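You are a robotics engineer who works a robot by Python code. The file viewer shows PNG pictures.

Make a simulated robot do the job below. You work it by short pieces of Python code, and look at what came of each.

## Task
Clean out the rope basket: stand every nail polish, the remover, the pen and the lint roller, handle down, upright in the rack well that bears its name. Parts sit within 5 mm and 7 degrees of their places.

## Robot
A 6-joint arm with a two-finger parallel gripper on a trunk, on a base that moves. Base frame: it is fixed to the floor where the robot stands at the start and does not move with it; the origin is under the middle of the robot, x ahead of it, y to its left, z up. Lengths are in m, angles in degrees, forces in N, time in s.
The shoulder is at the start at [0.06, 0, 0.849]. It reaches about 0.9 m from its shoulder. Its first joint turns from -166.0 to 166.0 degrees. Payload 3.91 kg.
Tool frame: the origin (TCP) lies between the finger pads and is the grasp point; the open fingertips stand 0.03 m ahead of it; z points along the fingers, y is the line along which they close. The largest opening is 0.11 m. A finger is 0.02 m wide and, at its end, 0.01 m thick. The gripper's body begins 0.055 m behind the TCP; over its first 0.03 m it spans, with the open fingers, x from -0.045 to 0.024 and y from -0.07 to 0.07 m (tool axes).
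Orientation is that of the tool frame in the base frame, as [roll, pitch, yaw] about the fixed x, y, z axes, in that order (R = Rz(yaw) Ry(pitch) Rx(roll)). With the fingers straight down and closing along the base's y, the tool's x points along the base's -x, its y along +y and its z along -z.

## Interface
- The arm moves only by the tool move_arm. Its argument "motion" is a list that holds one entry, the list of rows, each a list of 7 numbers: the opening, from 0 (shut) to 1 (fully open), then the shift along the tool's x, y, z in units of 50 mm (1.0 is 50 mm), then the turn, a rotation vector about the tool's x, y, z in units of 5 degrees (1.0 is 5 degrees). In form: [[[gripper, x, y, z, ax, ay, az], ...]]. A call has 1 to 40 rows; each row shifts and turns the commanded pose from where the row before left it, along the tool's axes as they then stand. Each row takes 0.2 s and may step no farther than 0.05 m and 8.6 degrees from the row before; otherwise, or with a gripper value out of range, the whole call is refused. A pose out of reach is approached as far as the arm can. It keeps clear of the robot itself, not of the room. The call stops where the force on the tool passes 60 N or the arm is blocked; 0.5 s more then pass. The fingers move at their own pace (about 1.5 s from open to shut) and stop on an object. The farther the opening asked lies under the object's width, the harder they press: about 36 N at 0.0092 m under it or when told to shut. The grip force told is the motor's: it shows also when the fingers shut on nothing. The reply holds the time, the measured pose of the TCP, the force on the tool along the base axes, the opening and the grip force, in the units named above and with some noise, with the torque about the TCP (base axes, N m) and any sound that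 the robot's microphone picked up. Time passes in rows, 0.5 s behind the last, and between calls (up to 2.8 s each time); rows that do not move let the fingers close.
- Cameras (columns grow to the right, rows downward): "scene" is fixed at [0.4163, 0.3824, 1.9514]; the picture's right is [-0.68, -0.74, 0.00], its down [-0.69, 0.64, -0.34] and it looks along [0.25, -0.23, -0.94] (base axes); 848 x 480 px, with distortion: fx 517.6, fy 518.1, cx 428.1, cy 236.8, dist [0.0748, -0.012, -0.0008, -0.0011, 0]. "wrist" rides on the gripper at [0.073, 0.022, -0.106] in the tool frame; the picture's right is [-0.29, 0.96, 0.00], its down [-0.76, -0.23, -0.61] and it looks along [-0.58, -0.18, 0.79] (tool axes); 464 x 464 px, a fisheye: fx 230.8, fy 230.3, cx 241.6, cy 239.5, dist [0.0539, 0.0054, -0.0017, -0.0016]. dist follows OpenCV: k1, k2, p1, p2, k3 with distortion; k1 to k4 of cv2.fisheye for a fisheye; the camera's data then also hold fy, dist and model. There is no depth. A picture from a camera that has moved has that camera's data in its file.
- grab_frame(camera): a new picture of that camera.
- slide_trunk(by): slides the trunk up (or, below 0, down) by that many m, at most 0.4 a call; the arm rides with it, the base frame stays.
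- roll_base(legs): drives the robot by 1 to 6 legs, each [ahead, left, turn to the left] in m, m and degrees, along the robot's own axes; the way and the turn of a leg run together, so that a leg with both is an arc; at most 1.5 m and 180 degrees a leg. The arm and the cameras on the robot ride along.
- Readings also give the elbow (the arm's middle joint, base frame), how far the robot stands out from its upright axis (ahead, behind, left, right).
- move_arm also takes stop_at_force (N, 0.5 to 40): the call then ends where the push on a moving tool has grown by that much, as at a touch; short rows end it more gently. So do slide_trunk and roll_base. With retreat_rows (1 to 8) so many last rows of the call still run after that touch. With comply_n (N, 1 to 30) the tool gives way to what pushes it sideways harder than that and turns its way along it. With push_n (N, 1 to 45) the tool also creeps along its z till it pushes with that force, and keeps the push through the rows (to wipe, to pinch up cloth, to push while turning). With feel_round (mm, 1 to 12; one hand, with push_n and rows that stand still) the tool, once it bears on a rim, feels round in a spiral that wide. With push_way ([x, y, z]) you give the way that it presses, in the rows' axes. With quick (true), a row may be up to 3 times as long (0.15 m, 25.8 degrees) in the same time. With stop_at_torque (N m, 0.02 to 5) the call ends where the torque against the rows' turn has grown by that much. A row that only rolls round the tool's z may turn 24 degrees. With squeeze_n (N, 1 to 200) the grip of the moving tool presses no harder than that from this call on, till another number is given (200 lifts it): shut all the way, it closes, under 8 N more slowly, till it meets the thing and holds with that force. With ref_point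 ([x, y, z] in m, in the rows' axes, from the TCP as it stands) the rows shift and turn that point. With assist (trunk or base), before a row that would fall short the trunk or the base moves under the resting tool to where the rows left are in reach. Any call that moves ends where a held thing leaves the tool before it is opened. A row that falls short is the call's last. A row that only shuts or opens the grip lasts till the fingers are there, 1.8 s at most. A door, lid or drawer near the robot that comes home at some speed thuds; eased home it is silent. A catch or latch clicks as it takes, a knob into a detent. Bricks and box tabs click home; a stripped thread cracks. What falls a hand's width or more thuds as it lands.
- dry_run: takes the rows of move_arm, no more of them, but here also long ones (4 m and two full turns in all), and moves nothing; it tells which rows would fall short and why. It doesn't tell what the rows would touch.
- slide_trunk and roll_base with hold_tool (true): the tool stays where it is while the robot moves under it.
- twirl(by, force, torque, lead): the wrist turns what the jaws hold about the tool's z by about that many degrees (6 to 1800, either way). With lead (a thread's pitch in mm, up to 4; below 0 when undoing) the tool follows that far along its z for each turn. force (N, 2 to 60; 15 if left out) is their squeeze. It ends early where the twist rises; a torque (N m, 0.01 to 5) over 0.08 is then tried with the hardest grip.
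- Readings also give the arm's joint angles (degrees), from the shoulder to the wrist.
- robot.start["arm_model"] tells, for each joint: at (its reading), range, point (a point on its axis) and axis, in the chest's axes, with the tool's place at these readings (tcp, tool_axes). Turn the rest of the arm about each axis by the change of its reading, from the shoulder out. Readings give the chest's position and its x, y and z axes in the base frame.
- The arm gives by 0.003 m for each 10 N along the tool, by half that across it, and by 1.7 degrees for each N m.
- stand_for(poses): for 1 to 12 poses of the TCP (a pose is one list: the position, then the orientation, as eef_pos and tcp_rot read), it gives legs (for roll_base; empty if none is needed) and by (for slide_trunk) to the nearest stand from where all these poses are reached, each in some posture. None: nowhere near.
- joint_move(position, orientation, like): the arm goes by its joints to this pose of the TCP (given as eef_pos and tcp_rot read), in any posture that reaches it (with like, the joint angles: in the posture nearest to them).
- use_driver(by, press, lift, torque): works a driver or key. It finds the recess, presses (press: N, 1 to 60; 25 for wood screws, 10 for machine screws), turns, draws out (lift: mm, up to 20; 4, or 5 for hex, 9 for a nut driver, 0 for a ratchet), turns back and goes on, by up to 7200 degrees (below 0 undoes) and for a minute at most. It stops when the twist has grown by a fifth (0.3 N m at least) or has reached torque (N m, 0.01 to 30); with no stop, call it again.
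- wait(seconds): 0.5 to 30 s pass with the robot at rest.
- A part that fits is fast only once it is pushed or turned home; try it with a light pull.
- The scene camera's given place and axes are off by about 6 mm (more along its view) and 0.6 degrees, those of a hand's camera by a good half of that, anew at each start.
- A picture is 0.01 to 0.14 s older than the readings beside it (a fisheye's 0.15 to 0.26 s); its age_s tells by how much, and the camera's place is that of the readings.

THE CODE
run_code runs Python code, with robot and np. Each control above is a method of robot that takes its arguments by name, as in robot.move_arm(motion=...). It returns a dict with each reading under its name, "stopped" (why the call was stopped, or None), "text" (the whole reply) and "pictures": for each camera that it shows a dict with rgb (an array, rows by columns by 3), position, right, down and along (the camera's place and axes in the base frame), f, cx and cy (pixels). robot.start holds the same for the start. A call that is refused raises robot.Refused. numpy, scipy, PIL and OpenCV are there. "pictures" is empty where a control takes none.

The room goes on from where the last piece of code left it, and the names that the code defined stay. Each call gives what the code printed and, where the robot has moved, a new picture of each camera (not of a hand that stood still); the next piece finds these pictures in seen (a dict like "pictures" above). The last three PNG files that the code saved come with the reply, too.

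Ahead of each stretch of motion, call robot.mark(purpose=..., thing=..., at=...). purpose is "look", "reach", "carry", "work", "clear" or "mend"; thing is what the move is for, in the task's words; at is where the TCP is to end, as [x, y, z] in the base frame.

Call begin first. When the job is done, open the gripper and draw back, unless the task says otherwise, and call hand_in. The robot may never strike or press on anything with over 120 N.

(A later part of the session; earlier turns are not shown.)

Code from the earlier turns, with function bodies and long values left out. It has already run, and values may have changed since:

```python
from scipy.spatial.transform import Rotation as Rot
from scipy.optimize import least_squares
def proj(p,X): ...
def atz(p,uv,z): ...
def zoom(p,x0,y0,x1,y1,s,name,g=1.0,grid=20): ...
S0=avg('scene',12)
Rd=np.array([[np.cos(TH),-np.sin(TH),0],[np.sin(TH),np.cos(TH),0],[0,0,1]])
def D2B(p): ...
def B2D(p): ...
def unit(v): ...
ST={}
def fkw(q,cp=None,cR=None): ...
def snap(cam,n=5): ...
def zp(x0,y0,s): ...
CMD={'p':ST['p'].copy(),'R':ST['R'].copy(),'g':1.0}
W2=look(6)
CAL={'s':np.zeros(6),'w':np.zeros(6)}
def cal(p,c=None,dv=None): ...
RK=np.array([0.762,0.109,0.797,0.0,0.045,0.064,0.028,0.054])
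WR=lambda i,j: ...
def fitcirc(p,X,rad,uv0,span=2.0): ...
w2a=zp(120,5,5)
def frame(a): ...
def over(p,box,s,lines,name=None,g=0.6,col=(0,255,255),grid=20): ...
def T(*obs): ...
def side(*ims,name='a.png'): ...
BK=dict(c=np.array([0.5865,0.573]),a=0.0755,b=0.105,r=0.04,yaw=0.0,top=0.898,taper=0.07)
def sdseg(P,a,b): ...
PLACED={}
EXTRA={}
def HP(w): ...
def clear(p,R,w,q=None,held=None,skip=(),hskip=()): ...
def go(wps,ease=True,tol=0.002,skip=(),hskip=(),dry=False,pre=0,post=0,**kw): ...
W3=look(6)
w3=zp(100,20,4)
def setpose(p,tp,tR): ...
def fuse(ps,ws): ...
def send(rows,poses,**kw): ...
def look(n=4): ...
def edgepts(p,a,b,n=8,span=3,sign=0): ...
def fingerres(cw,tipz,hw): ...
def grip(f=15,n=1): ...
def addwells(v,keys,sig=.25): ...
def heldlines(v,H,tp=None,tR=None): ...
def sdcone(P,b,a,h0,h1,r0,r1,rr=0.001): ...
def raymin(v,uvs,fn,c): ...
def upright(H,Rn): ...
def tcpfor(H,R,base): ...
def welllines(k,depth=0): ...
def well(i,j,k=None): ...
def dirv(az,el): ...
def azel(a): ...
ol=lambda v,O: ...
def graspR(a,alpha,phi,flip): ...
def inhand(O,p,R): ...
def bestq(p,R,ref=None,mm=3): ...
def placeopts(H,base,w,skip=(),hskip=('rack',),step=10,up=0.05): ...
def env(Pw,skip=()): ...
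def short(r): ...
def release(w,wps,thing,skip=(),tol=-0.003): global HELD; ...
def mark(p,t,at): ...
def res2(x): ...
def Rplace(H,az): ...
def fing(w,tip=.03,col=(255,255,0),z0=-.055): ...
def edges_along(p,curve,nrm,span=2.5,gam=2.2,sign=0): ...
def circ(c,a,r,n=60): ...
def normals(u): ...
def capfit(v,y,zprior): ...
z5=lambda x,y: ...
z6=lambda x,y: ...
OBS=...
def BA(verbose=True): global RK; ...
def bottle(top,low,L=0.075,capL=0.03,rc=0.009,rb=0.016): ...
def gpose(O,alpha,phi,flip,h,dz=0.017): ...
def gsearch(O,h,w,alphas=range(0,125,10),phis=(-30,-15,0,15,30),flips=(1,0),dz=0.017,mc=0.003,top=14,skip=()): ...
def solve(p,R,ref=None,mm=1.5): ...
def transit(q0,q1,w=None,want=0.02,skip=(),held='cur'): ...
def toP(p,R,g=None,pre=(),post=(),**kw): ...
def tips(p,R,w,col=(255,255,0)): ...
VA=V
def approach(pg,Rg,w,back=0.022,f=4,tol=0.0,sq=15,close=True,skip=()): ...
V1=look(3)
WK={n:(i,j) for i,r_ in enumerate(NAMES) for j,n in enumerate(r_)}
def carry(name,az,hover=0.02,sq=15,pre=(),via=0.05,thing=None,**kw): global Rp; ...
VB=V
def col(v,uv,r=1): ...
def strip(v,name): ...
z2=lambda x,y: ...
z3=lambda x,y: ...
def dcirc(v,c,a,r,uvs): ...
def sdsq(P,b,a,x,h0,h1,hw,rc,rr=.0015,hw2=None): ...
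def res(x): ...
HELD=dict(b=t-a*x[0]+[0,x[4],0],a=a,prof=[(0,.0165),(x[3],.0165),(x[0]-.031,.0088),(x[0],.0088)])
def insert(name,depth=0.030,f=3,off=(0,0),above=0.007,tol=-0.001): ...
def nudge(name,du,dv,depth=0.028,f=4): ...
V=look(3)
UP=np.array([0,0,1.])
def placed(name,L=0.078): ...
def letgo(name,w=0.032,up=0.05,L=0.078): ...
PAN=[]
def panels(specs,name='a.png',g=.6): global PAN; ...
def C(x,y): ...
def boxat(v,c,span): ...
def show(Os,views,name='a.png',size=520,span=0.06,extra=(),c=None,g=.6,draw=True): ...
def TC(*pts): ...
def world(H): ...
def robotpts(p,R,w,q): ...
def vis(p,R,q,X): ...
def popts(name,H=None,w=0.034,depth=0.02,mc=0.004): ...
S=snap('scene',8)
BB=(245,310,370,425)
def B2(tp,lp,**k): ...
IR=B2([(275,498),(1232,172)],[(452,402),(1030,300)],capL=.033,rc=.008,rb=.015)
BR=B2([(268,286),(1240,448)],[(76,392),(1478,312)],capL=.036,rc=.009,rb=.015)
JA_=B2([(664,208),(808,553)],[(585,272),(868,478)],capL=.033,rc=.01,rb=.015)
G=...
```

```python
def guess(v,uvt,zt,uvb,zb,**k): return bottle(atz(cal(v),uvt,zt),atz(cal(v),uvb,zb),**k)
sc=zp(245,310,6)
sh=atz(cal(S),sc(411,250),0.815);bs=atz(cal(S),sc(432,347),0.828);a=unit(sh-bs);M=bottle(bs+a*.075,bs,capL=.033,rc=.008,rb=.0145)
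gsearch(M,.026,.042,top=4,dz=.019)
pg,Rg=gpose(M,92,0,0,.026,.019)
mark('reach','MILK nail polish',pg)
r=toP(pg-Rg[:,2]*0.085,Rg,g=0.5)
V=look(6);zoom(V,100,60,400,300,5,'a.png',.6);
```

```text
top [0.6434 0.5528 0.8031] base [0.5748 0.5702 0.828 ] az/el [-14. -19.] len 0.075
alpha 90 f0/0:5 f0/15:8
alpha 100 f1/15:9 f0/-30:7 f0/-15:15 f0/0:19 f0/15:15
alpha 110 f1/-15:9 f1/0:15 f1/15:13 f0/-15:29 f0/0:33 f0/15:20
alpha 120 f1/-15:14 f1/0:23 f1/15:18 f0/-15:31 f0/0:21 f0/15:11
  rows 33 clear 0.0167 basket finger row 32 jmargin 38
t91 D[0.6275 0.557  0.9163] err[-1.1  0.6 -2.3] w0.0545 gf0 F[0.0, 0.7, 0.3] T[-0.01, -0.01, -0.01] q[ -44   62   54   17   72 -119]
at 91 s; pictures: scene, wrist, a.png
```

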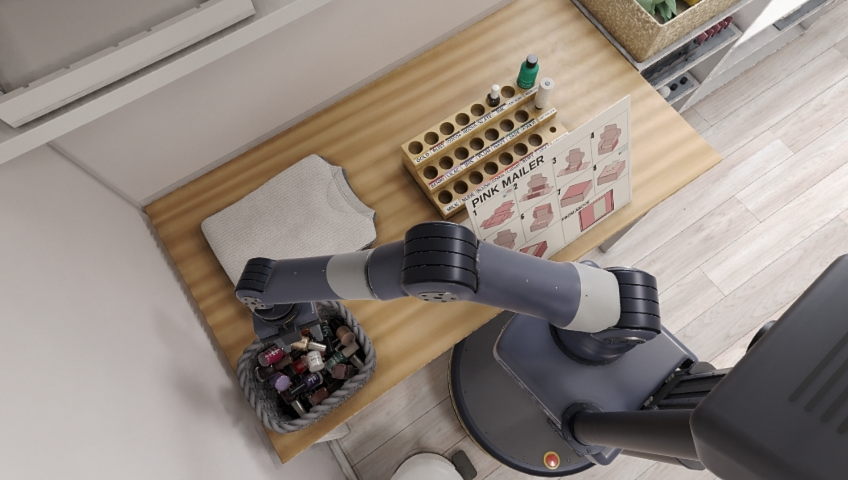

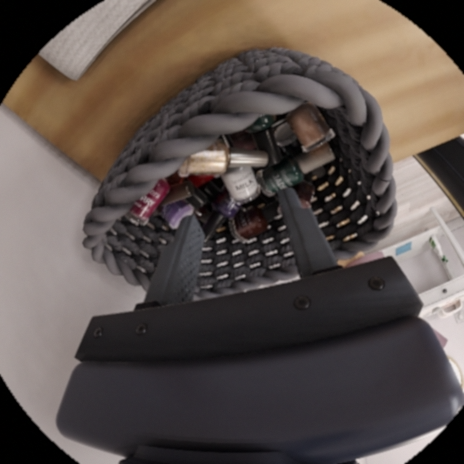

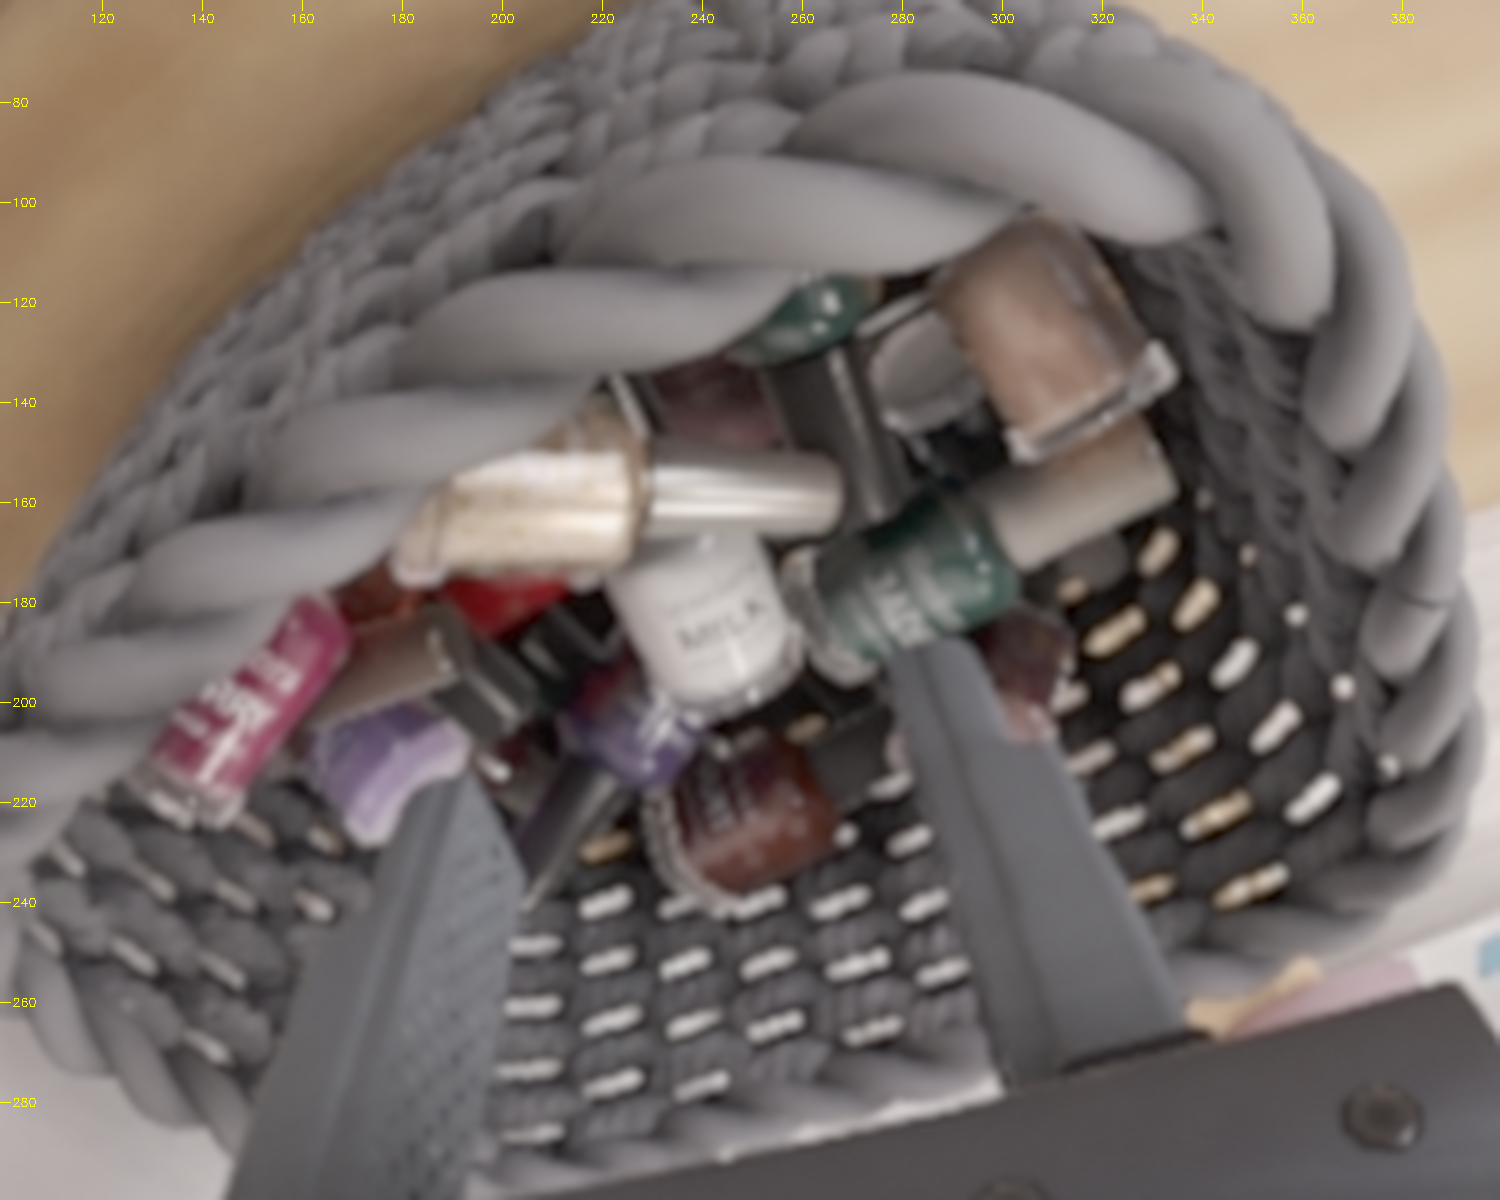

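```python
VM=V;vm=zp(100,60,5);v1=lambda x,y:zp(160,40,3.45)(x-754,y)
def B3(tp,lp,**k): return bottle(T(*tp),T(*lp),**k)
G=B3([(S,sc(486,231)),(VM,vm(838,492))],[(S,sc(268,187)),(VM,vm(412,530)),(V1,v1(1258,568))],capL=.033,rc=.008,rb=.0145)
bs=T((S,sc(432,345)),(VM,vm(735,668)));sh=T((S,sc(411,256)),(VM,vm(682,562)));M=bottle(bs+unit(sh-bs)*.075,bs,capL=.033,rc=.008,rb=.0145)
JA_=B3([(S,sc(664,208)),(VM,vm(1155,458)),(V1,v1(808,553))],[(S,sc(505,335)),(VM,vm(825,620))],capL=.03,rc=.009,rb=.0145)
IR=B3([(S,sc(275,498)),(VM,vm(512,882)),(V1,v1(1228,172))],[(S,sc(360,452)),(VM,vm(605,775)),(V1,v1(1125,245))],capL=.033,rc=.008,rb=.0145)
BR=B3([(S,sc(266,286)),(VM,vm(452,645)),(V1,v1(1245,445))],[(S,sc(76,392)),(V1,v1(1478,312)),(W2,w2a(1100,655))],capL=.036,rc=.009,rb=.0145)
RU=B3([(S,sc(500,475)),(VM,vm(815,778)),(V1,v1(920,215))],[(S,sc(395,552)),(VM,vm(680,845)),(V1,v1(1035,115))],L=.042,capL=.004,rc=.009,rb=.016)
show([G,M,JA_,IR,BR,RU],[S,VM,V1],span=.1,c=D2B([.59,.575,.82]))
```

```text
tri [0.5999 0.5347 0.821 ] [array([ 0.3, -0.2]), array([-0.7,  0.3])]
  tri [0.6496 0.5871 0.8466] [array([0.4, 0.3]), array([-1.8,  0.1]), array([-0.5,  0.5])]
  top [0.5999 0.5347 0.821 ] base [0.6485 0.586  0.8461] az/el [-134.  -20.] len 0.077
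  tri [0.576  0.5698 0.8237] [array([ 0.3, -0.1]), array([-0.6,  0.3])]
  tri [0.6064 0.5618 0.8273] [array([-0.5,  0.2]), array([ 1.1, -0.5])]
  top [0.6481 0.5509 0.8322] base [0.576  0.5698 0.8237] az/el [-15.   7.] len 0.075
  tri [0.5725 0.4794 0.8166] [array([-0.2, -0.3]), array([-0.4, -0. ]), array([-0.8, -0.4])]
  tri [0.5669 0.5502 0.8121] [array([-0.6,  0.3]), array([ 1.1, -0.5])]
  top [0.5725 0.4794 0.8166] base [0.5666 0.554  0.8119] az/el [-85.   4.] len 0.071
  tri [0.5606 0.6379 0.8353] [array([-0.1,  0.1]), array([-1.2,  0.3]), array([-2. ,  0.3])]
  tri [0.5617 0.6096 0.8192] [array([-0.5, -0.6]), array([ 0.1, -0.1]), array([-1.3, -1.3])]
  top [0.5606 0.6379 0.8353] base [0.5631 0.5727 0.7983] az/el [92. 30.] len 0.033
  tri [0.622  0.6039 0.8365] [array([1.3, 0.1]), array([-2.4,  0.6]), array([0.5, 0.4])]
  tri [0.632  0.6786 0.8259] [array([-0.1,  0.1]), array([-1.4,  0.8]), array([ 1., -0.])]
  top [0.622  0.6039 0.8365] base [0.6319 0.6775 0.8261] az/el [-98.   8.] len 0.076
  tri [0.5254 0.5743 0.8133] [array([0.3, 0.5]), array([0.5, 0.2]), array([1.5, 1.1])]
  tri [0.5242 0.6142 0.8136] [array([ 1.3, -0.2]), array([-0.8,  0.6]), array([1.7, 0.1])]
  top [0.5254 0.5743 0.8133] base [0.5241 0.6162 0.8136] az/el [-88.  -0.] len 0.040
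at 91 s; pictures: a.png
```

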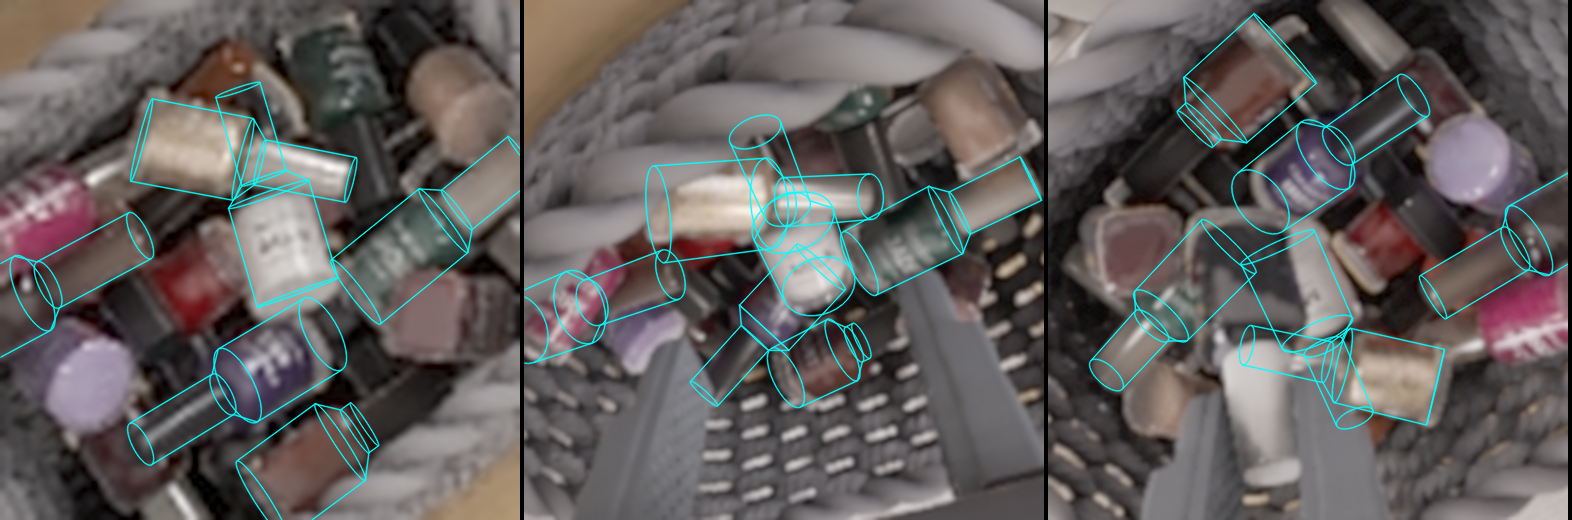

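```python
def cyls(O):
    p=O['prof'];return [(O['b'],O['a'],p[1][0]+.002,p[0][1]),(O['b'],O['a'],p[-1][0],p[-1][1])]
def nb(**Os):
    EXTRA.clear();EXTRA.update({'n_'+k:cyls(O) for k,O in Os.items()})
bs=D2B([.576,.5698,.8245]);M=bottle(bs+dirv(-15,-20)*.075,bs,capL=.033,rc=.008,rb=.0145)
va=zp(150,70,5)
LI=B3([(S,sc(205,410)),(VM,vm(375,735)),(VA,va(935,392))],[(S,sc(222,440)),(VM,vm(410,792)),(VA,va(868,310))],L=.075);LI=bottle(T((S,sc(222,440)),(VM,vm(410,792)),(VA,va(868,310)))+LI['a']*.075,T((S,sc(222,440)),(VM,vm(410,792)),(VA,va(868,310))),rb=.0145)
FO=B3([(S,sc(520,258)),(VM,vm(868,515))],[(S,sc(455,75)),(W3,w3(522,850)),(W2,w2a(555,865))],capL=.033,rb=.0145)
def gs2(O,hs,ws,alphas,phis=(-20,-10,0,10,20),flips=(0,1),dz=0.021,n=8,key=None,offs=(0,)):
    out=[]
    for h,w in zip(hs,ws):
      for alpha in alphas:
        for flip in flips:
          for phi in phis:
            p0,R=gpose(O,alpha,phi,flip,h,dz);q=bestq(p0,R,mm=2)
            if q is None: continue
            for off in offs:
              p=p0+R[:,1]*off
              c=min(clear(p-R[:,2]*d,R,w,q if d==0 else None) for d in(0,.02,.05))
              out.append((min(c[0],.004)-alpha*4e-5-abs(phi)*2e-5+c[0]*.05,'h%.3f a%d phi%d f%d off%.0f: %.1f %s/%s'%(h,alpha,phi,flip,off*1e3,c[0]*1e3,c[1],c[2])))
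    for o in sorted(out,reverse=True)[:n]: print('  ',o[1])
nb(M=M,JA=JA_,IR=IR,BR=BR,RU=RU,LI=LI,FO=FO)
print('GOLD');gs2(G,[.028,.05,.058,.066],[.039,.026,.026,.026],range(70,125,10))
nb(M=M,JA=JA_,G=G,BR=BR,RU=RU,LI=LI,FO=FO)
print('IRIS');gs2(IR,[.052,.058,.064],[.026]*3,range(40,90,10))
show([M,LI,FO],[S,VM,VA],span=.1,c=D2B([.59,.575,.82]))
```

```text
top [0.6441 0.5516 0.7988] base [0.576  0.5698 0.8245] az/el [-15. -20.] len 0.075
  tri [0.6039 0.6439 0.8201] [array([ 0.7, -1.1]), array([-3.8,  0.5]), array([-3.3, -2.5])]
  tri [0.5887 0.6435 0.8253] [array([ 0.9, -0.1]), array([-1.1,  0.2]), array([ 0.6, -0.4])]
  top [0.6039 0.6439 0.8201] base [0.5328 0.642  0.8441] az/el [  1. -19.] len 0.016
  tri [0.5887 0.6435 0.8253] [array([ 0.9, -0.1]), array([-1.1,  0.2]), array([ 0.6, -0.4])]
  tri [0.5887 0.6435 0.8253] [array([ 0.9, -0.1]), array([-1.1,  0.2]), array([ 0.6, -0.4])]
  top [0.6597 0.6453 0.8013] base [0.5887 0.6435 0.8253] az/el [  1. -19.] len 0.075
  tri [0.5866 0.5318 0.8131] [array([-0.4,  0.2]), array([ 0.8, -0.4])]
  tri [0.659  0.52   0.8009] [array([-0.7,  0.7]), array([-2.6, -0.2]), array([ 0.7, -0.9])]
  top [0.5866 0.5318 0.8131] base [0.6596 0.5199 0.8008] az/el [171.   9.] len 0.074
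GOLD
   h0.028 a80 phi20 f1 off0: 3.4 basket/finger
   h0.028 a90 phi20 f1 off0: 3.3 basket/finger
   h0.028 a90 phi20 f0 off0: 3.3 basket/finger
   h0.028 a100 phi20 f1 off0: 3.4 basket/finger
   h0.028 a100 phi20 f0 off0: 3.4 basket/finger
   h0.028 a110 phi20 f1 off0: 3.6 basket/finger
   h0.028 a110 phi20 f0 off0: 3.6 basket/finger
   h0.028 a70 phi10 f1 off0: 1.8 basket/finger
IRIS
   h0.064 a50 phi0 f1 off0: 4.1 n_RU/finger
   h0.064 a60 phi0 f1 off0: 4.0 n_RU/finger
   h0.064 a60 phi0 f0 off0: 4.0 n_RU/finger
   h0.064 a60 phi10 f1 off0: 4.6 n_RU/finger
   h0.064 a60 phi10 f0 off0: 4.6 n_RU/finger
   h0.064 a60 phi-10 f1 off0: 4.5 n_RU/finger
   h0.064 a60 phi-10 f0 off0: 4.5 n_RU/finger
   h0.064 a60 phi20 f0 off0: 4.7 n_LI/finger
at 91 s; pictures: a.png
```

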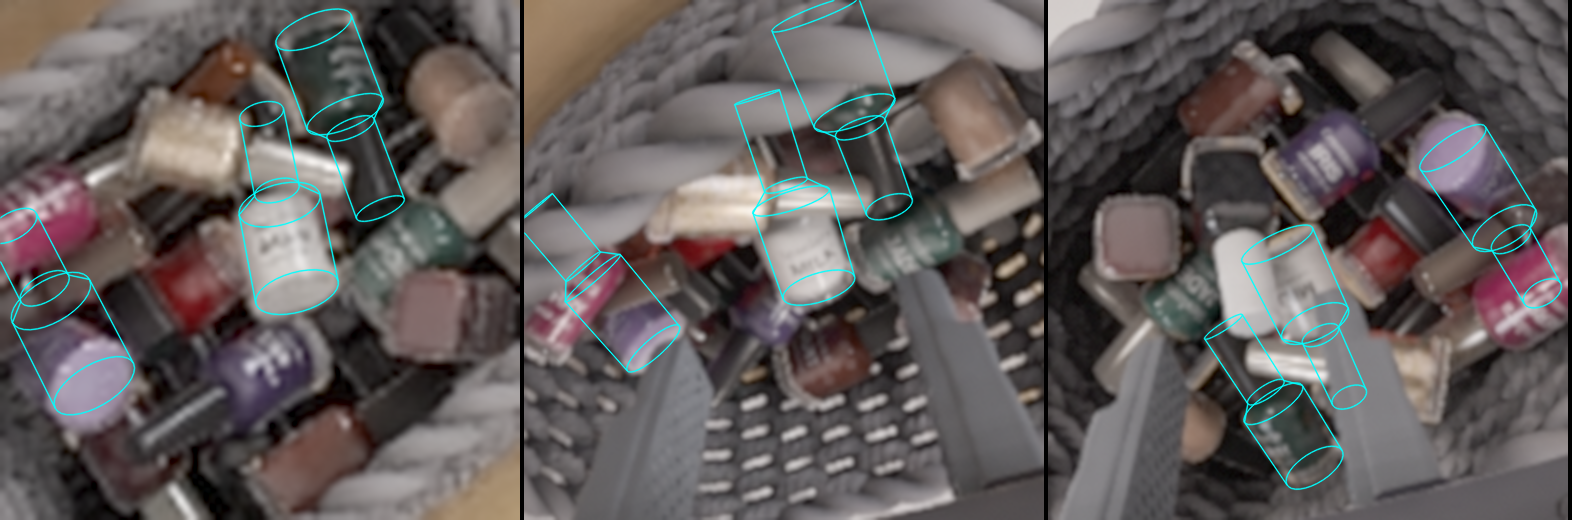

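```python
pg,Rg=gpose(IR,50,0,1,.062,.021)
mark('reach','IRIS nail polish',pg)
pp=pg-Rg[:,2]*0.045
r=go([dict(p=(CMD['p']+pp)/2+UP*.02,R=Rot.from_matrix([CMD['R'],Rg]).mean().as_matrix(),g=.3,b=3),dict(p=pp,R=Rg)])
V=look(5);show([IR],[V,S,VM],extra=tips(pg,Rg,.026),span=.055)
```

```text
rows 13 clear 0.0183 wall wrist row 13 jmargin 32
t94 D[0.5607 0.6377 0.8925] err[ 0.  -0.9 -1.3] w0.0331 gf0 F[0.2, 0.1, -0.1] T[0.0, 0.0, 0.04] q[-61  73  35  -4  82 -22]
at 94 s; pictures: scene, wrist, a.png
```

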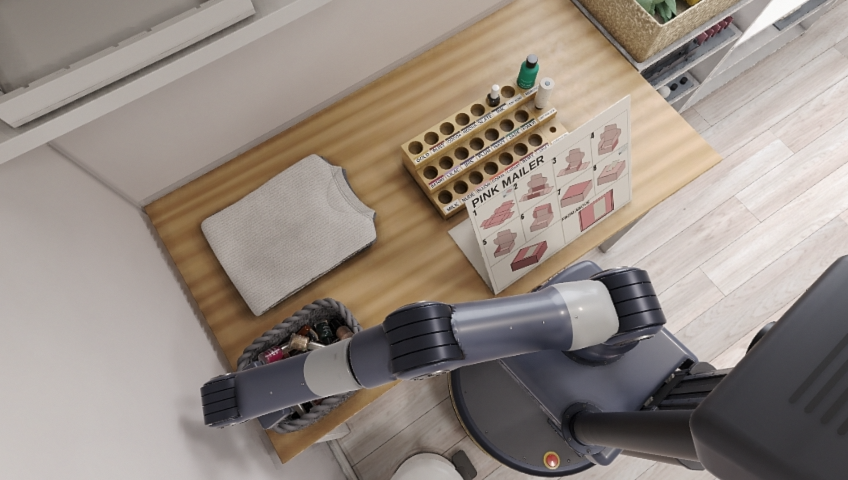

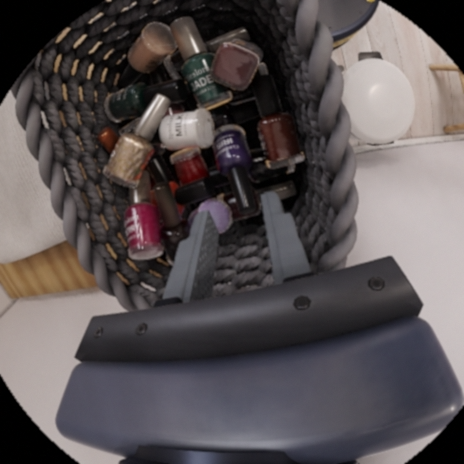

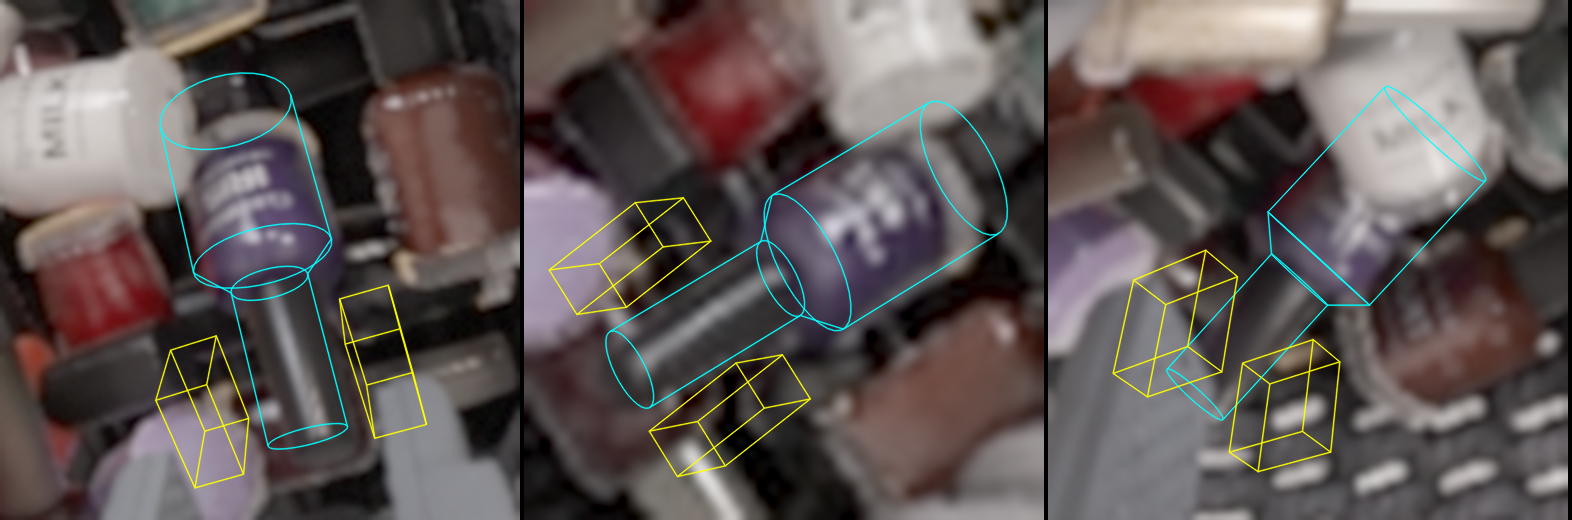

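```python
def mk(top,a,L,capL,rc0,rc1,rb,Hb,sq=None,yaw=0):
    return dict(b=top-a*L,a=a,L=L,prof=[(0,rb),(Hb,rb),(L-capL,rc0),(L,rc1)],sq=sq)
def fitb(O,body=(),cap=(),pri=None,extra=None,sig=None,quiet=False,sq=False,x0=None):
    """silhouette clicks on the last panels; pri: dict of (value, sigma) for L,capL,rc0,rc1,rb,Hb"""
    p=O['prof'];L=p[-1][0];d=dict(L=(L,.006),capL=(L-p[2][0],.004),rc0=(p[2][1],.001),rc1=(p[3][1],.001),rb=(p[0][1],.001),Hb=(p[1][0],.004));d.update(pri or {})
    top0=O['b']+O['a']*L;e1,e2=frame(O['a']);sig=sig or (.01,.3)
    def grp(pts):
        G_=[]
        for c in pts:
            v,uv=C(*c) if not isinstance(c[0],dict) else c
            for g in G_:
                if g[0] is v: g[1].append(uv);break
            else: G_.append((v,[uv]))
        return G_
    gb,gc=grp(body),grp(cap);K=list(d);pv=np.array([d[k][0] for k in K]);ps=np.array([d[k][1] for k in K])
    xr=e1 if x0 is None else x0
    def un(x): return top0+x[:3],unit(O['a']+10*x[3]*e1+10*x[4]*e2),dict(zip(K,x[5:11]))
    def res(x):
        t,a,m=un(x);b=t-a*m['L'];o=[]
        if sq:
            xx=Rot.from_rotvec(a*x[11]*20).apply(xr);fb=lambda P:sdsq(P,b,a,xx,0,m['Hb'],m['rb'],.005)
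        else: fb=lambda P:sdcone(P,b,a,0,m['Hb'],m['rb'],m['rb'],.0015)
        fc=lambda P:sdcone(P,b,a,m['L']-m['capL'],m['L'],m['rc0'],m['rc1'],.001)
        for G_,f in((gb,fb),(gc,fc)):
            for v,uv in G_: o.append(raymin(v,uv,f,t-a*.035)/(.7 if v['model']=='fisheye' else .35))
        o+=[(x[5:11]-pv)/ps,x[:3]/sig[0],x[3:5]*10/sig[1],[x[11]*(.1 if sq else 1e3),(m['rc0']-m['rc1']-(pv[2]-pv[3]))/.001]]
        if extra: o.append(extra(t,a,m))
        return np.concatenate(o)
    s=least_squares(res,np.r_[np.zeros(5),pv,0]+1e-5,x_scale=1e-3,loss='soft_l1',f_scale=1.5);t,a,m=un(s.x)
    N=mk(t,a,**m);n=len(body)+len(cap)
    cov=np.linalg.pinv(s.jac.T@s.jac);J=np.array([(lambda u:u[0]-u[1]*u[2]['L'])(un(s.x+dx))-N['b'] for dx in np.eye(12)*1e-5]).T/1e-5;N['sd']=np.sqrt(np.diag(Rd.T@J@cov@J.T@Rd))
    if sq: N['sq']=Rot.from_rotvec(a*s.x[11]*20).apply(xr)
    print('  top',B2D(t),'base',B2D(N['b']),'+-',np.round(N['sd']*1e3,1),'az/el',np.round(azel(a)),{k:round(v*1e3,1) for k,v in m.items()},'res',np.round(s.fun[:n],1) if not quiet else '')
    return N
IR=fitb(IR,body=[(190,190),(200,240),(325,165),(340,230),(260,108),(800,183),(860,150),(870,328),(940,290),(995,215),(1285,205),(1385,290)],cap=[(243,320),(266,430),(322,310),(352,420),(312,462),(640,318),(740,255),(690,390),(770,335),(620,370),(1250,285),(1215,330),(1300,335),(1245,400)])
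pg,Rg=gpose(IR,50,0,1,IR['L']-.014,.021);print(clear(pg,Rg,.026))
show([IR],[V,S,VM],extra=tips(pg,Rg,.026),span=.055)
```

```text
top [0.5601 0.6404 0.8372] base [0.5598 0.5785 0.8002] +- [0.4 1.8 1.8] az/el [90. 31.] {'L': np.float64(72.0), 'capL': np.float64(33.0), 'rc0': np.float64(7.8), 'rc1': np.float64(8.3), 'rb': np.float64(14.7), 'Hb': np.float64(36.2)} res [-1.  -1.2  0.3  0.1 -3.4  1.6  1.8  0.3  0.6  3.4 -0.8 -1.2  1.  -0.  -0.6  0.9  1.4 -0.4  1.8  0.5 -1.4 -4.  -0.1 -1.8 -0.9 -0. ]
(0.003873085014515357, 'n_RU', 'finger')
at 94 s; pictures: a.png
```

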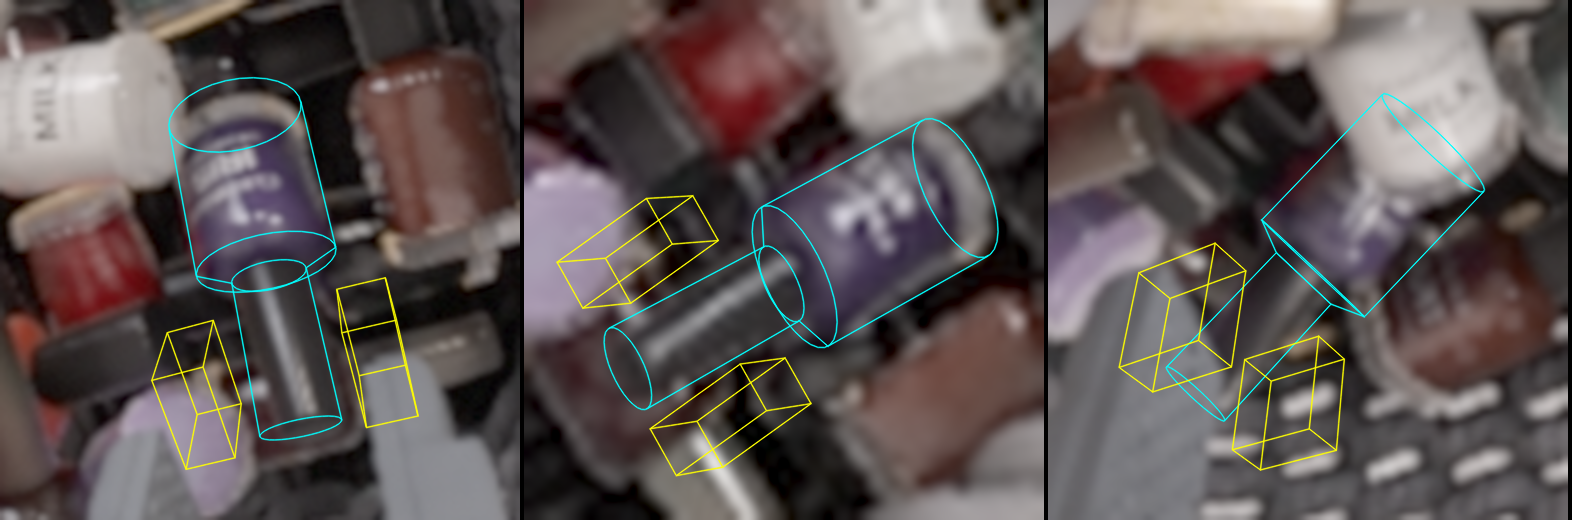

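```python
VI=V
pg,Rg=gpose(IR,48,0,1,IR['L']-.016,.020)
r=approach(pg,Rg,0.026)
HELD=inhand(IR,CMD['p'],CMD['R']);EXTRA.clear()
V=look(4);show([IR],[V],size=500,span=.055);o=popts('IRIS')
```

```text
rows 9 clear 0.0017 n_RU finger row 9 jmargin 33
t97 D[0.5606 0.6296 0.8483] err[ 0.4 -1.  -0.3] w0.0264 gf0 F[-0.1, -0.6, 0.2] T[-0.02, 0.0, 0.02] q[-60  76  36  -4  78 -20]
  left to go -0.0002
t98 D[0.5605 0.6297 0.8484] err[ 0.3 -0.5 -0.1] w0.0149 gf13 F[0.4, 0.0, -0.1] T[-0.01, 0.02, -0.04] q[-60  76  36  -4  78 -20] mean force: [-0.02, 0.27, -0.16]
IRIS -150:7/v4 -140:5/v-3 -130:4/v-8 140:5/v87
at 98 s; pictures: scene, wrist, a.png
```

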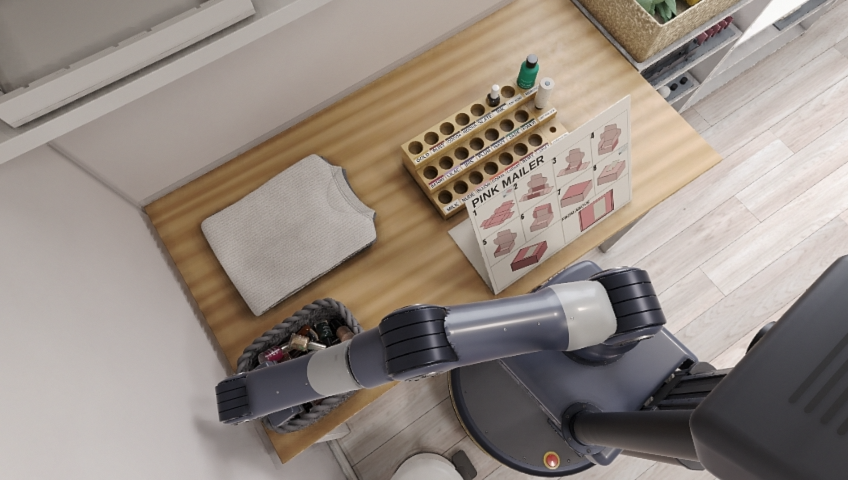

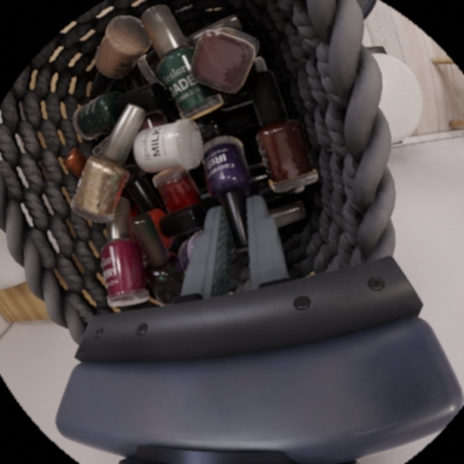

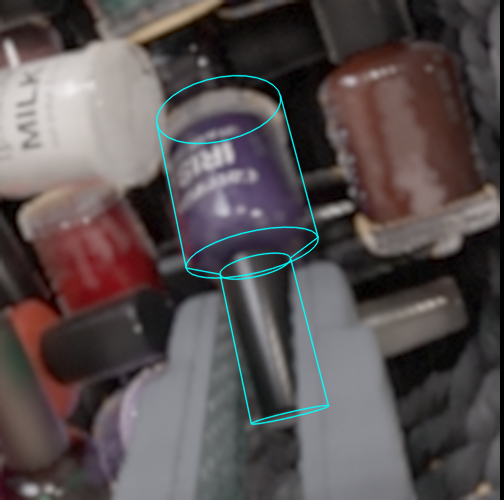

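```python
def popts(name,H=None,w=0.032,depth=0.02,mc=0.004,dz=0):
    H=HELD if H is None else H;wl=well(*WK[name]);cp=ST['cp'].copy();ST['cp']=cp+[0,0,dz]
    o=[x for x in placeopts(H,wl-[0,0,depth],w) if x[0][0]>mc];s=[]
    for x in sorted(o,key=lambda x:azel(x[2][:,2])[0]):
        p=x[3]+[0,0,depth+.02];q=bestq(p,x[2]);s.append('%d:%.0f%s/v%.0f'%(round(azel(x[2][:,2])[0]),x[0][0]*1e3,'(%s-%s)'%x[0][1:] if x[0][0]<.012 else '',1e3*vis(p,x[2],q,wl+[0,0,.03])))
    ST['cp']=cp;print(name,' '.join(s) or 'none');return o
o=popts('IRIS',mc=-.02);o=popts('IRIS',mc=-.0,dz=.055)
```

```text
IRIS -150:8(rack-finger)/v4 -140:6(rack-finger)/v-3 -130:5(rack-finger)/v-8 -120:3(rack-finger)/v-10 -110:1(rack-finger)/v-11 -100:1(rack-finger)/v-18 -90:0(rack-finger)/v-25 -80:0(rack-finger)/v-34 -70:1(rack-finger)/v-37 -60:3(rack-finger)/v-26 -50:2(card-arm)/v-13 -40:-18(card-wrist)/v-9 40:-18(card-wrist)/v27 50:-0(card-arm)/v37 60:2(rack-finger)/v46 70:1(rack-finger)/v56 80:-0(rack-finger)/v64 90:-0(rack-finger)/v72 100:-0(rack-finger)/v78 110:1(rack-finger)/v82 130:-16(INK-cam)/v87 140:6(rack-finger)/v87
IRIS -160:10(rack-finger)/v19 -150:8(rack-finger)/v10 -140:6(rack-finger)/v3 -130:5(rack-finger)/v-2 -120:3(rack-finger)/v-6 -110:1(rack-finger)/v-8 -100:1(rack-finger)/v-9 -90:0(rack-finger)/v-8 -80:0(rack-finger)/v-16 -70:1(rack-finger)/v-24 -60:3(rack-finger)/v-34 -50:3(card-wrist)/v-27 50:2(card-wrist)/v37 60:2(rack-finger)/v46 70:1(rack-finger)/v56 110:1(rack-finger)/v82 140:6(rack-finger)/v87 150:7(rack-finger)/v87
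at 98 s; pictures: none, as the robot has not moved
```

```python
o=popts('IRIS',w=.024)
def liftout(h=0.07,shift=(0,0)):
    p=CMD['p'].copy();s=D2B([shift[0],shift[1],0]);return [dict(p=p+UP*0.015+s*.2,v=.012),dict(p=p+UP*h+s,v=.03)]
r=carry('IRIS',80,0.012,pre=liftout(0.09,(0,-.01)))
V=look(5);S=snap('scene',6);show([world(HELD)],[V,S],extra=welllines(WK['IRIS']),size=650,span=.05)
```

```text
IRIS -150:9(rack-finger)/v4 -140:8(rack-finger)/v-3 -130:7(rack-finger)/v-8 -120:6(rack-finger)/v-10 -110:5(rack-finger)/v-11 -100:4(rack-finger)/v-18 -80:4(rack-finger)/v-34 -70:5(rack-finger)/v-37 -60:6(rack-finger)/v-26 60:5(rack-finger)/v46 70:4(rack-finger)/v56 140:7(rack-finger)/v87
  rows 25 clear 0.0042 basket body row 1 jmargin 29
t104 D[0.8163 0.0078 0.898 ] err[ 0.6  0.4 -1. ] w0.0149 gf13 F[0.4, -0.9, -1.0] T[-0.01, 0.01, 0.02] q[  32   60   76   50   69 -134]
at 104 s; pictures: scene, wrist, a.png
```

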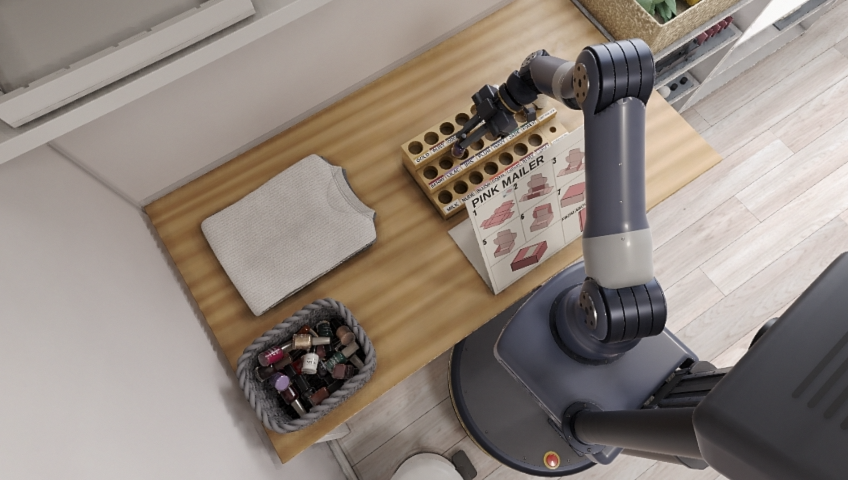

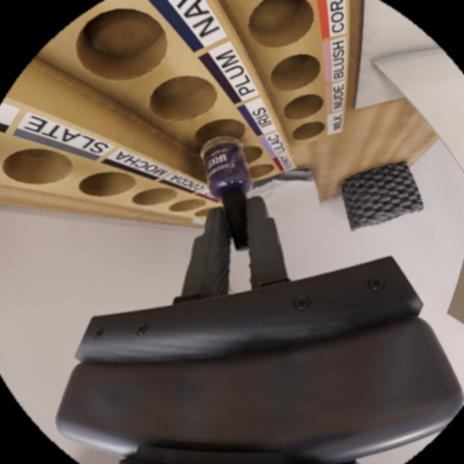

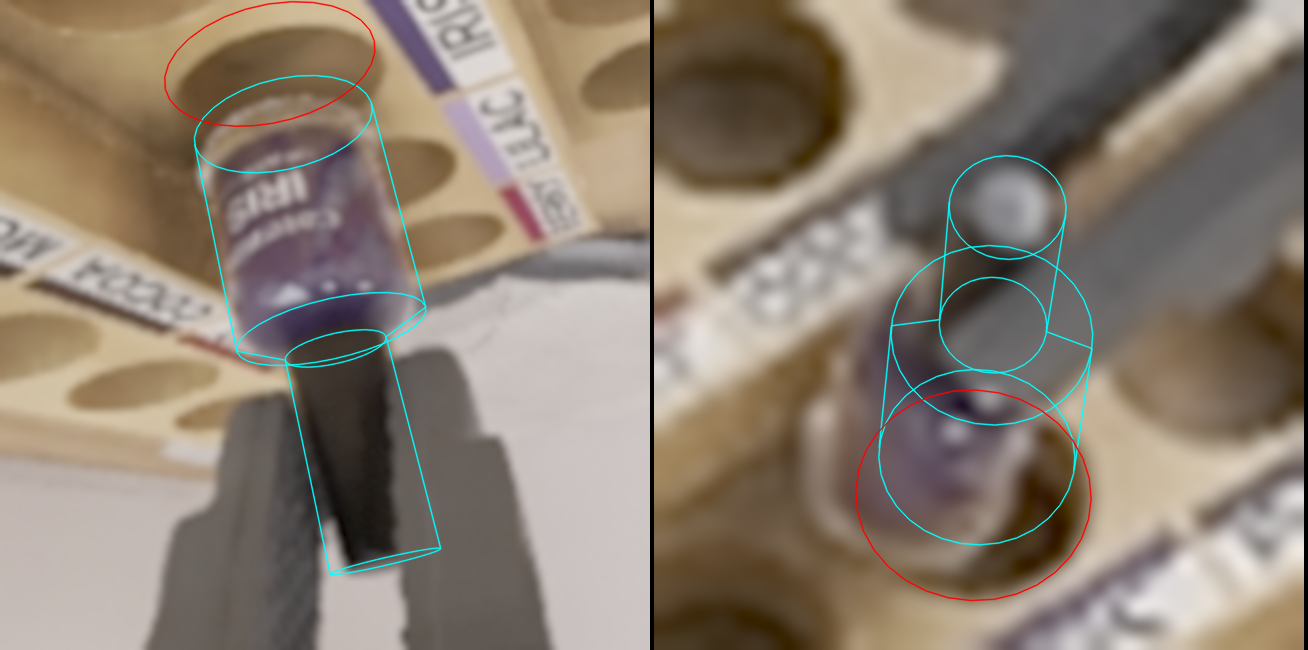

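```python
print(CMD['p']-ST['m'][0],np.degrees(Rot.from_matrix(CMD['R'].T@ST['m'][1]).as_rotvec()),ST['cp'],ST['r']['robot x, y, heading'])
VI2=V
def wellsauto(v,keys,span=9,sig=.3,add=True):
    pc=cal(v);out=[]
    for k in keys:
        u0=proj(pc,well(*k));cc=u0
        for sp in(span,3,1.8): cc,rad=fitcirc(pc,well(*k),WR(*k),cc,span=sp)
        ok=abs(rad-WR(*k))<.0012
        print(k,np.round(cc-u0,1),'%.1f'%(rad*2000),'' if ok else 'X',end=' | ')
        if ok and add: OBS.append((v,k,cc,sig))
    print()
wellsauto(VI2,[(1,4),(1,3),(0,3),(0,2),(0,1),(2,4),(2,3)],add=False)
wellsauto(VB,[(2,4),(2,5),(1,4),(1,5),(1,6)],add=False)
over(VI2,(0,0,464,260),3,sum([welllines((i,j)) for i in range(3) for j in range(6)],[]),'a.png');
```

```text
[-0.0004 -0.0002  0.0007] [-0.1355  0.0531 -0.096 ] [0.272  0.0185 1.0889] [0.2694, 0.0183, -0.3]
(1, 4) [5.7 9.1] 35.3  | (1, 3) [3.9 6.8] 34.9  | (0, 3) [2.3 7.5] 35.7  | (0, 2) [1.4 6.1] 35.2  | (0, 1) [1.  4.6] 35.0  | (2, 4) [6.5 5.6] 35.0  | (2, 3) [4.8 4.5] 34.8  | 
(2, 4) [-2.1  3.1] 36.3  | (2, 5) [-1.6  2.7] 35.9  | (1, 4) [-2.2  3.1] 35.8  | (1, 5) [-2.2  2.7] 35.0  | (1, 6) [-2.   2.3] 34.4  |
at 104 s; pictures: a.png
```

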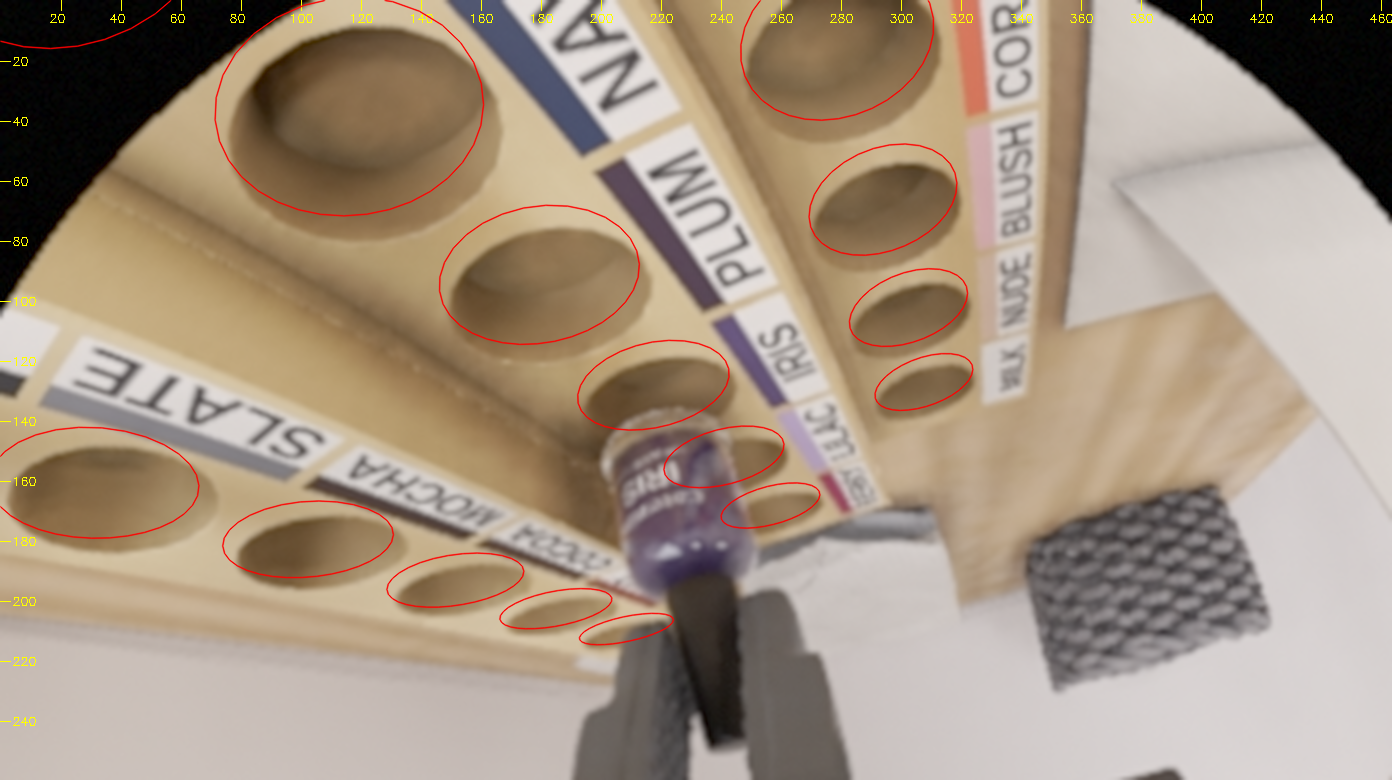

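```python
import copy
SAVE=(copy.deepcopy(CAL),RK.copy(),len(OBS))
wellsauto(VI2,[(1,4),(1,3),(0,3),(0,2),(0,1),(0,0),(2,4),(2,3),(2,2)])
wellsauto(VB,[(2,4),(2,5),(1,4),(1,5),(1,6)])
e=BA();print(np.round(fingerres(CAL['w'],.028,.0097),1))
```

```text
(1, 4) [5.7 9.1] 35.3  | (1, 3) [3.9 6.8] 34.9  | (0, 3) [2.3 7.5] 35.7  | (0, 2) [1.4 6.1] 35.2  | (0, 1) [1.  4.6] 35.0  | (0, 0) [0.6 3.6] 34.9  | (2, 4) [6.5 5.6] 35.0  | (2, 3) [4.8 4.5] 34.8  | (2, 2) [3.1 3.5] 34.5  | 
(2, 4) [-2.1  3.1] 36.3  | (2, 5) [-1.6  2.7] 35.9  | (1, 4) [-2.2  3.1] 35.8  | (1, 5) [-2.2  2.7] 35.0  | (1, 6) [-2.   2.3] 34.4  | 
scene [ 3.4934 -3.2368  1.1015] [-0.4968 -0.0281  0.1269] 
wrist [ 1.4713 -3.5308  2.93  ] [0.1724 0.157  0.6846] sd [0.2738 0.447  0.4406] 
RK [ 0.754   0.1153  0.7945 -0.1764  0.0459  0.0639  0.026   0.0548] sd [0.0004 0.0003 0.0006] tip [0.0273 0.0095] 0.0008930764406253643
0 32 rms 0.10 [ 0. -0.  0. -0. -0.  0.]
1 15 rms 0.12 [ 0.03 -0.06  0.16 -0.03  0.04  0.09]
2 26 rms 0.19 [ 0.19 -0.06 -0.27 -0.03  0.01 -0.12]
3 4 rms 0.73 [0.06 0.05 0.01 0.   0.05 0.16]
4 10 rms 0.33 [-0.39 -0.1  -0.04  0.04 -0.13 -0.02]
5 15 rms 0.06 [ 0.17 -0.39 -0.22  0.11 -0.    0.03]
6 14 rms 0.11 [-0.19 -0.05 -0.66  0.02 -0.13 -0.11]
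7 4 rms 0.30 [-0.09 -0.43 -0.08  0.05 -0.02 -0.09]
8 11 rms 0.11 [-0.49 -0.16 -0.    0.04 -0.01  0.02]
9 9 rms 0.11 [ 0.2  -0.53 -0.94  0.04 -0.03  0.  ]
10 5 rms 0.15 [ 0.61 -0.54  0.17  0.06  0.24  0.15]
[ 0.9  0.9  0.8  0.7  0.8 -0.1  1.   0.7  0.7  0.5  1.1 -0.8  1.2 -0.2 -0.5 -0.1 -0.4 -0.6  0.7 -0.3 -3.4  1.3 -0.3 -0.6]
at 104 s; pictures: none, as the robot has not moved
```

```python
ZD=0.7615;BK['top']=0.894
def localize(v,apply=True):
    pc=cal(v);g=v['rgb'].mean(2);obs=[];a=np.linspace(0,2*np.pi,40,endpoint=False)
    for n,k in WK.items():
        if n in PLACED or n.lower() in PLACED: continue
        X=well(*k);u0=proj(pc,X);ring=proj(pc,X+WR(*k)*np.c_[np.cos(a),np.sin(a),0*a])
        if np.hypot(*(ring-[pc['cx'],pc['cy']]).T).max()>250 or ring.min()<4 or ring.max()>459 or ring[:,1].max()>300-(u0[0]-150)*.19 or np.ptp(ring,axis=0).min()<9: continue
        cc=u0
        for sp in(5,2.5,1.6): cc,rad=fitcirc(pc,X,WR(*k),cc,span=sp)
        ring=proj(pc,X+rad*np.c_[np.cos(a),np.sin(a),0*a])+cc-u0;e,st=edges_along(v,ring,normals(ring),2,1,1)
        ql=np.mean((np.linalg.norm(e-ring,axis=1)<.6)&(st>.002))
        if abs(rad-WR(*k)*.99)<.0007 and ql>.8: obs.append((X,cc))
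    if len(obs)<2: print('  localize: only',len(obs),'wells');return None
    X=np.array([o[0] for o in obs]);U=np.array([o[1] for o in obs]);w=dict(v)
    def pose(x): return v['tp']+x[:3],Rot.from_rotvec(x[3:]).as_matrix()@v['tR']
    def res(x):
        setpose(w,*pose(x));return np.r_[((proj(cal(w),X)-U)/.3).ravel(),x[:3]/.0015,x[3:]/np.radians(.25)]
    s=least_squares(res,np.zeros(6),x_scale=1e-3,loss='soft_l1');print('  localize',len(obs),'wells, shift',np.round(B2D(s.x[:3])*1e3,1),np.round(np.degrees(s.x[3:]),2),'rms %.2f'%(.3*np.sqrt(np.mean(s.fun[:-6]**2))))
    if apply: setpose(v,*pose(s.x));CMD['p'],CMD['R']=v['tp'].copy(),v['tR'].copy()
    return s.x
localize(VI2)
def inpads(t,a,m):
    tt=CMD['R'].T@(t-CMD['p']);aa=CMD['R'].T@a;return np.array([(tt[1]-aa[1]*.015)/.0005,aa[1]/.02])
def fithand(**k):
    global HELD
    O=fitb(world(HELD),extra=inpads,**k);HELD=inhand(O,CMD['p'],CMD['R']);HELD['L']=O['L'];print('  alpha %.1f'%np.degrees(np.arccos(-HELD['a'][2])),'b',HELD['b']);return O
def topclick(v,uv,base=inpads): return lambda t,a,m:np.r_[base(t,a,m),(proj(cal(v),t)-uv)/.3]
_,uv=C(1010,205)
O=fitb(world(HELD),body=[(200,180),(215,260),(232,330),(385,140),(405,220),(420,290),(290,94),(335,97),(235,115),(803,440),(830,370),(860,305),(815,510),(870,550),(940,563),(1000,510),(1030,440)],cap=[(292,375),(300,420),(392,350),(372,570),(335,520)],pri=dict(rc0=(.0082,.0005),rc1=(.0068,.0007)),extra=topclick(S,uv))
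HELD=inhand(O,CMD['p'],CMD['R']);print(HELD)
show([O],[VI2,S],extra=welllines(WK['IRIS']),size=500,span=.05)
```

```text
localize 7 wells, shift [-0.7 -1.  -0.4] [-0.   -0.04  0.01] rms 0.07
  top [0.8178 0.0225 0.9015] base [0.8222 0.0329 0.8271] +- [0.4 0.6 0.5] az/el [-113.   81.] {'L': np.float64(75.3), 'capL': np.float64(32.6), 'rc0': np.float64(8.3), 'rc1': np.float64(6.4), 'rb': np.float64(16.0), 'Hb': np.float64(36.1)} res [ 0.4  0.5 -0.6  1.7  0.5 -1.3  0.8  0.5  0.4  0.7  0.5 -0.  -0.6 -2.1 -1.5 -1.5 -1.4 -0.6  0.6  0.9  0.2 -1.2]
{'b': array([ 0.0346, -0.0021,  0.0677]), 'a': array([-0.6368,  0.031 , -0.7704]), 'prof': [(0, np.float64(0.015971315757297468)), (np.float64(0.03608406060367757), np.float64(0.015971315757297468)), (np.float64(0.042688341690003954), np.float64(0.008300327793890647)), (np.float64(0.07530643267648499), np.float64(0.006386799674171412))]}
at 104 s; pictures: a.png
```

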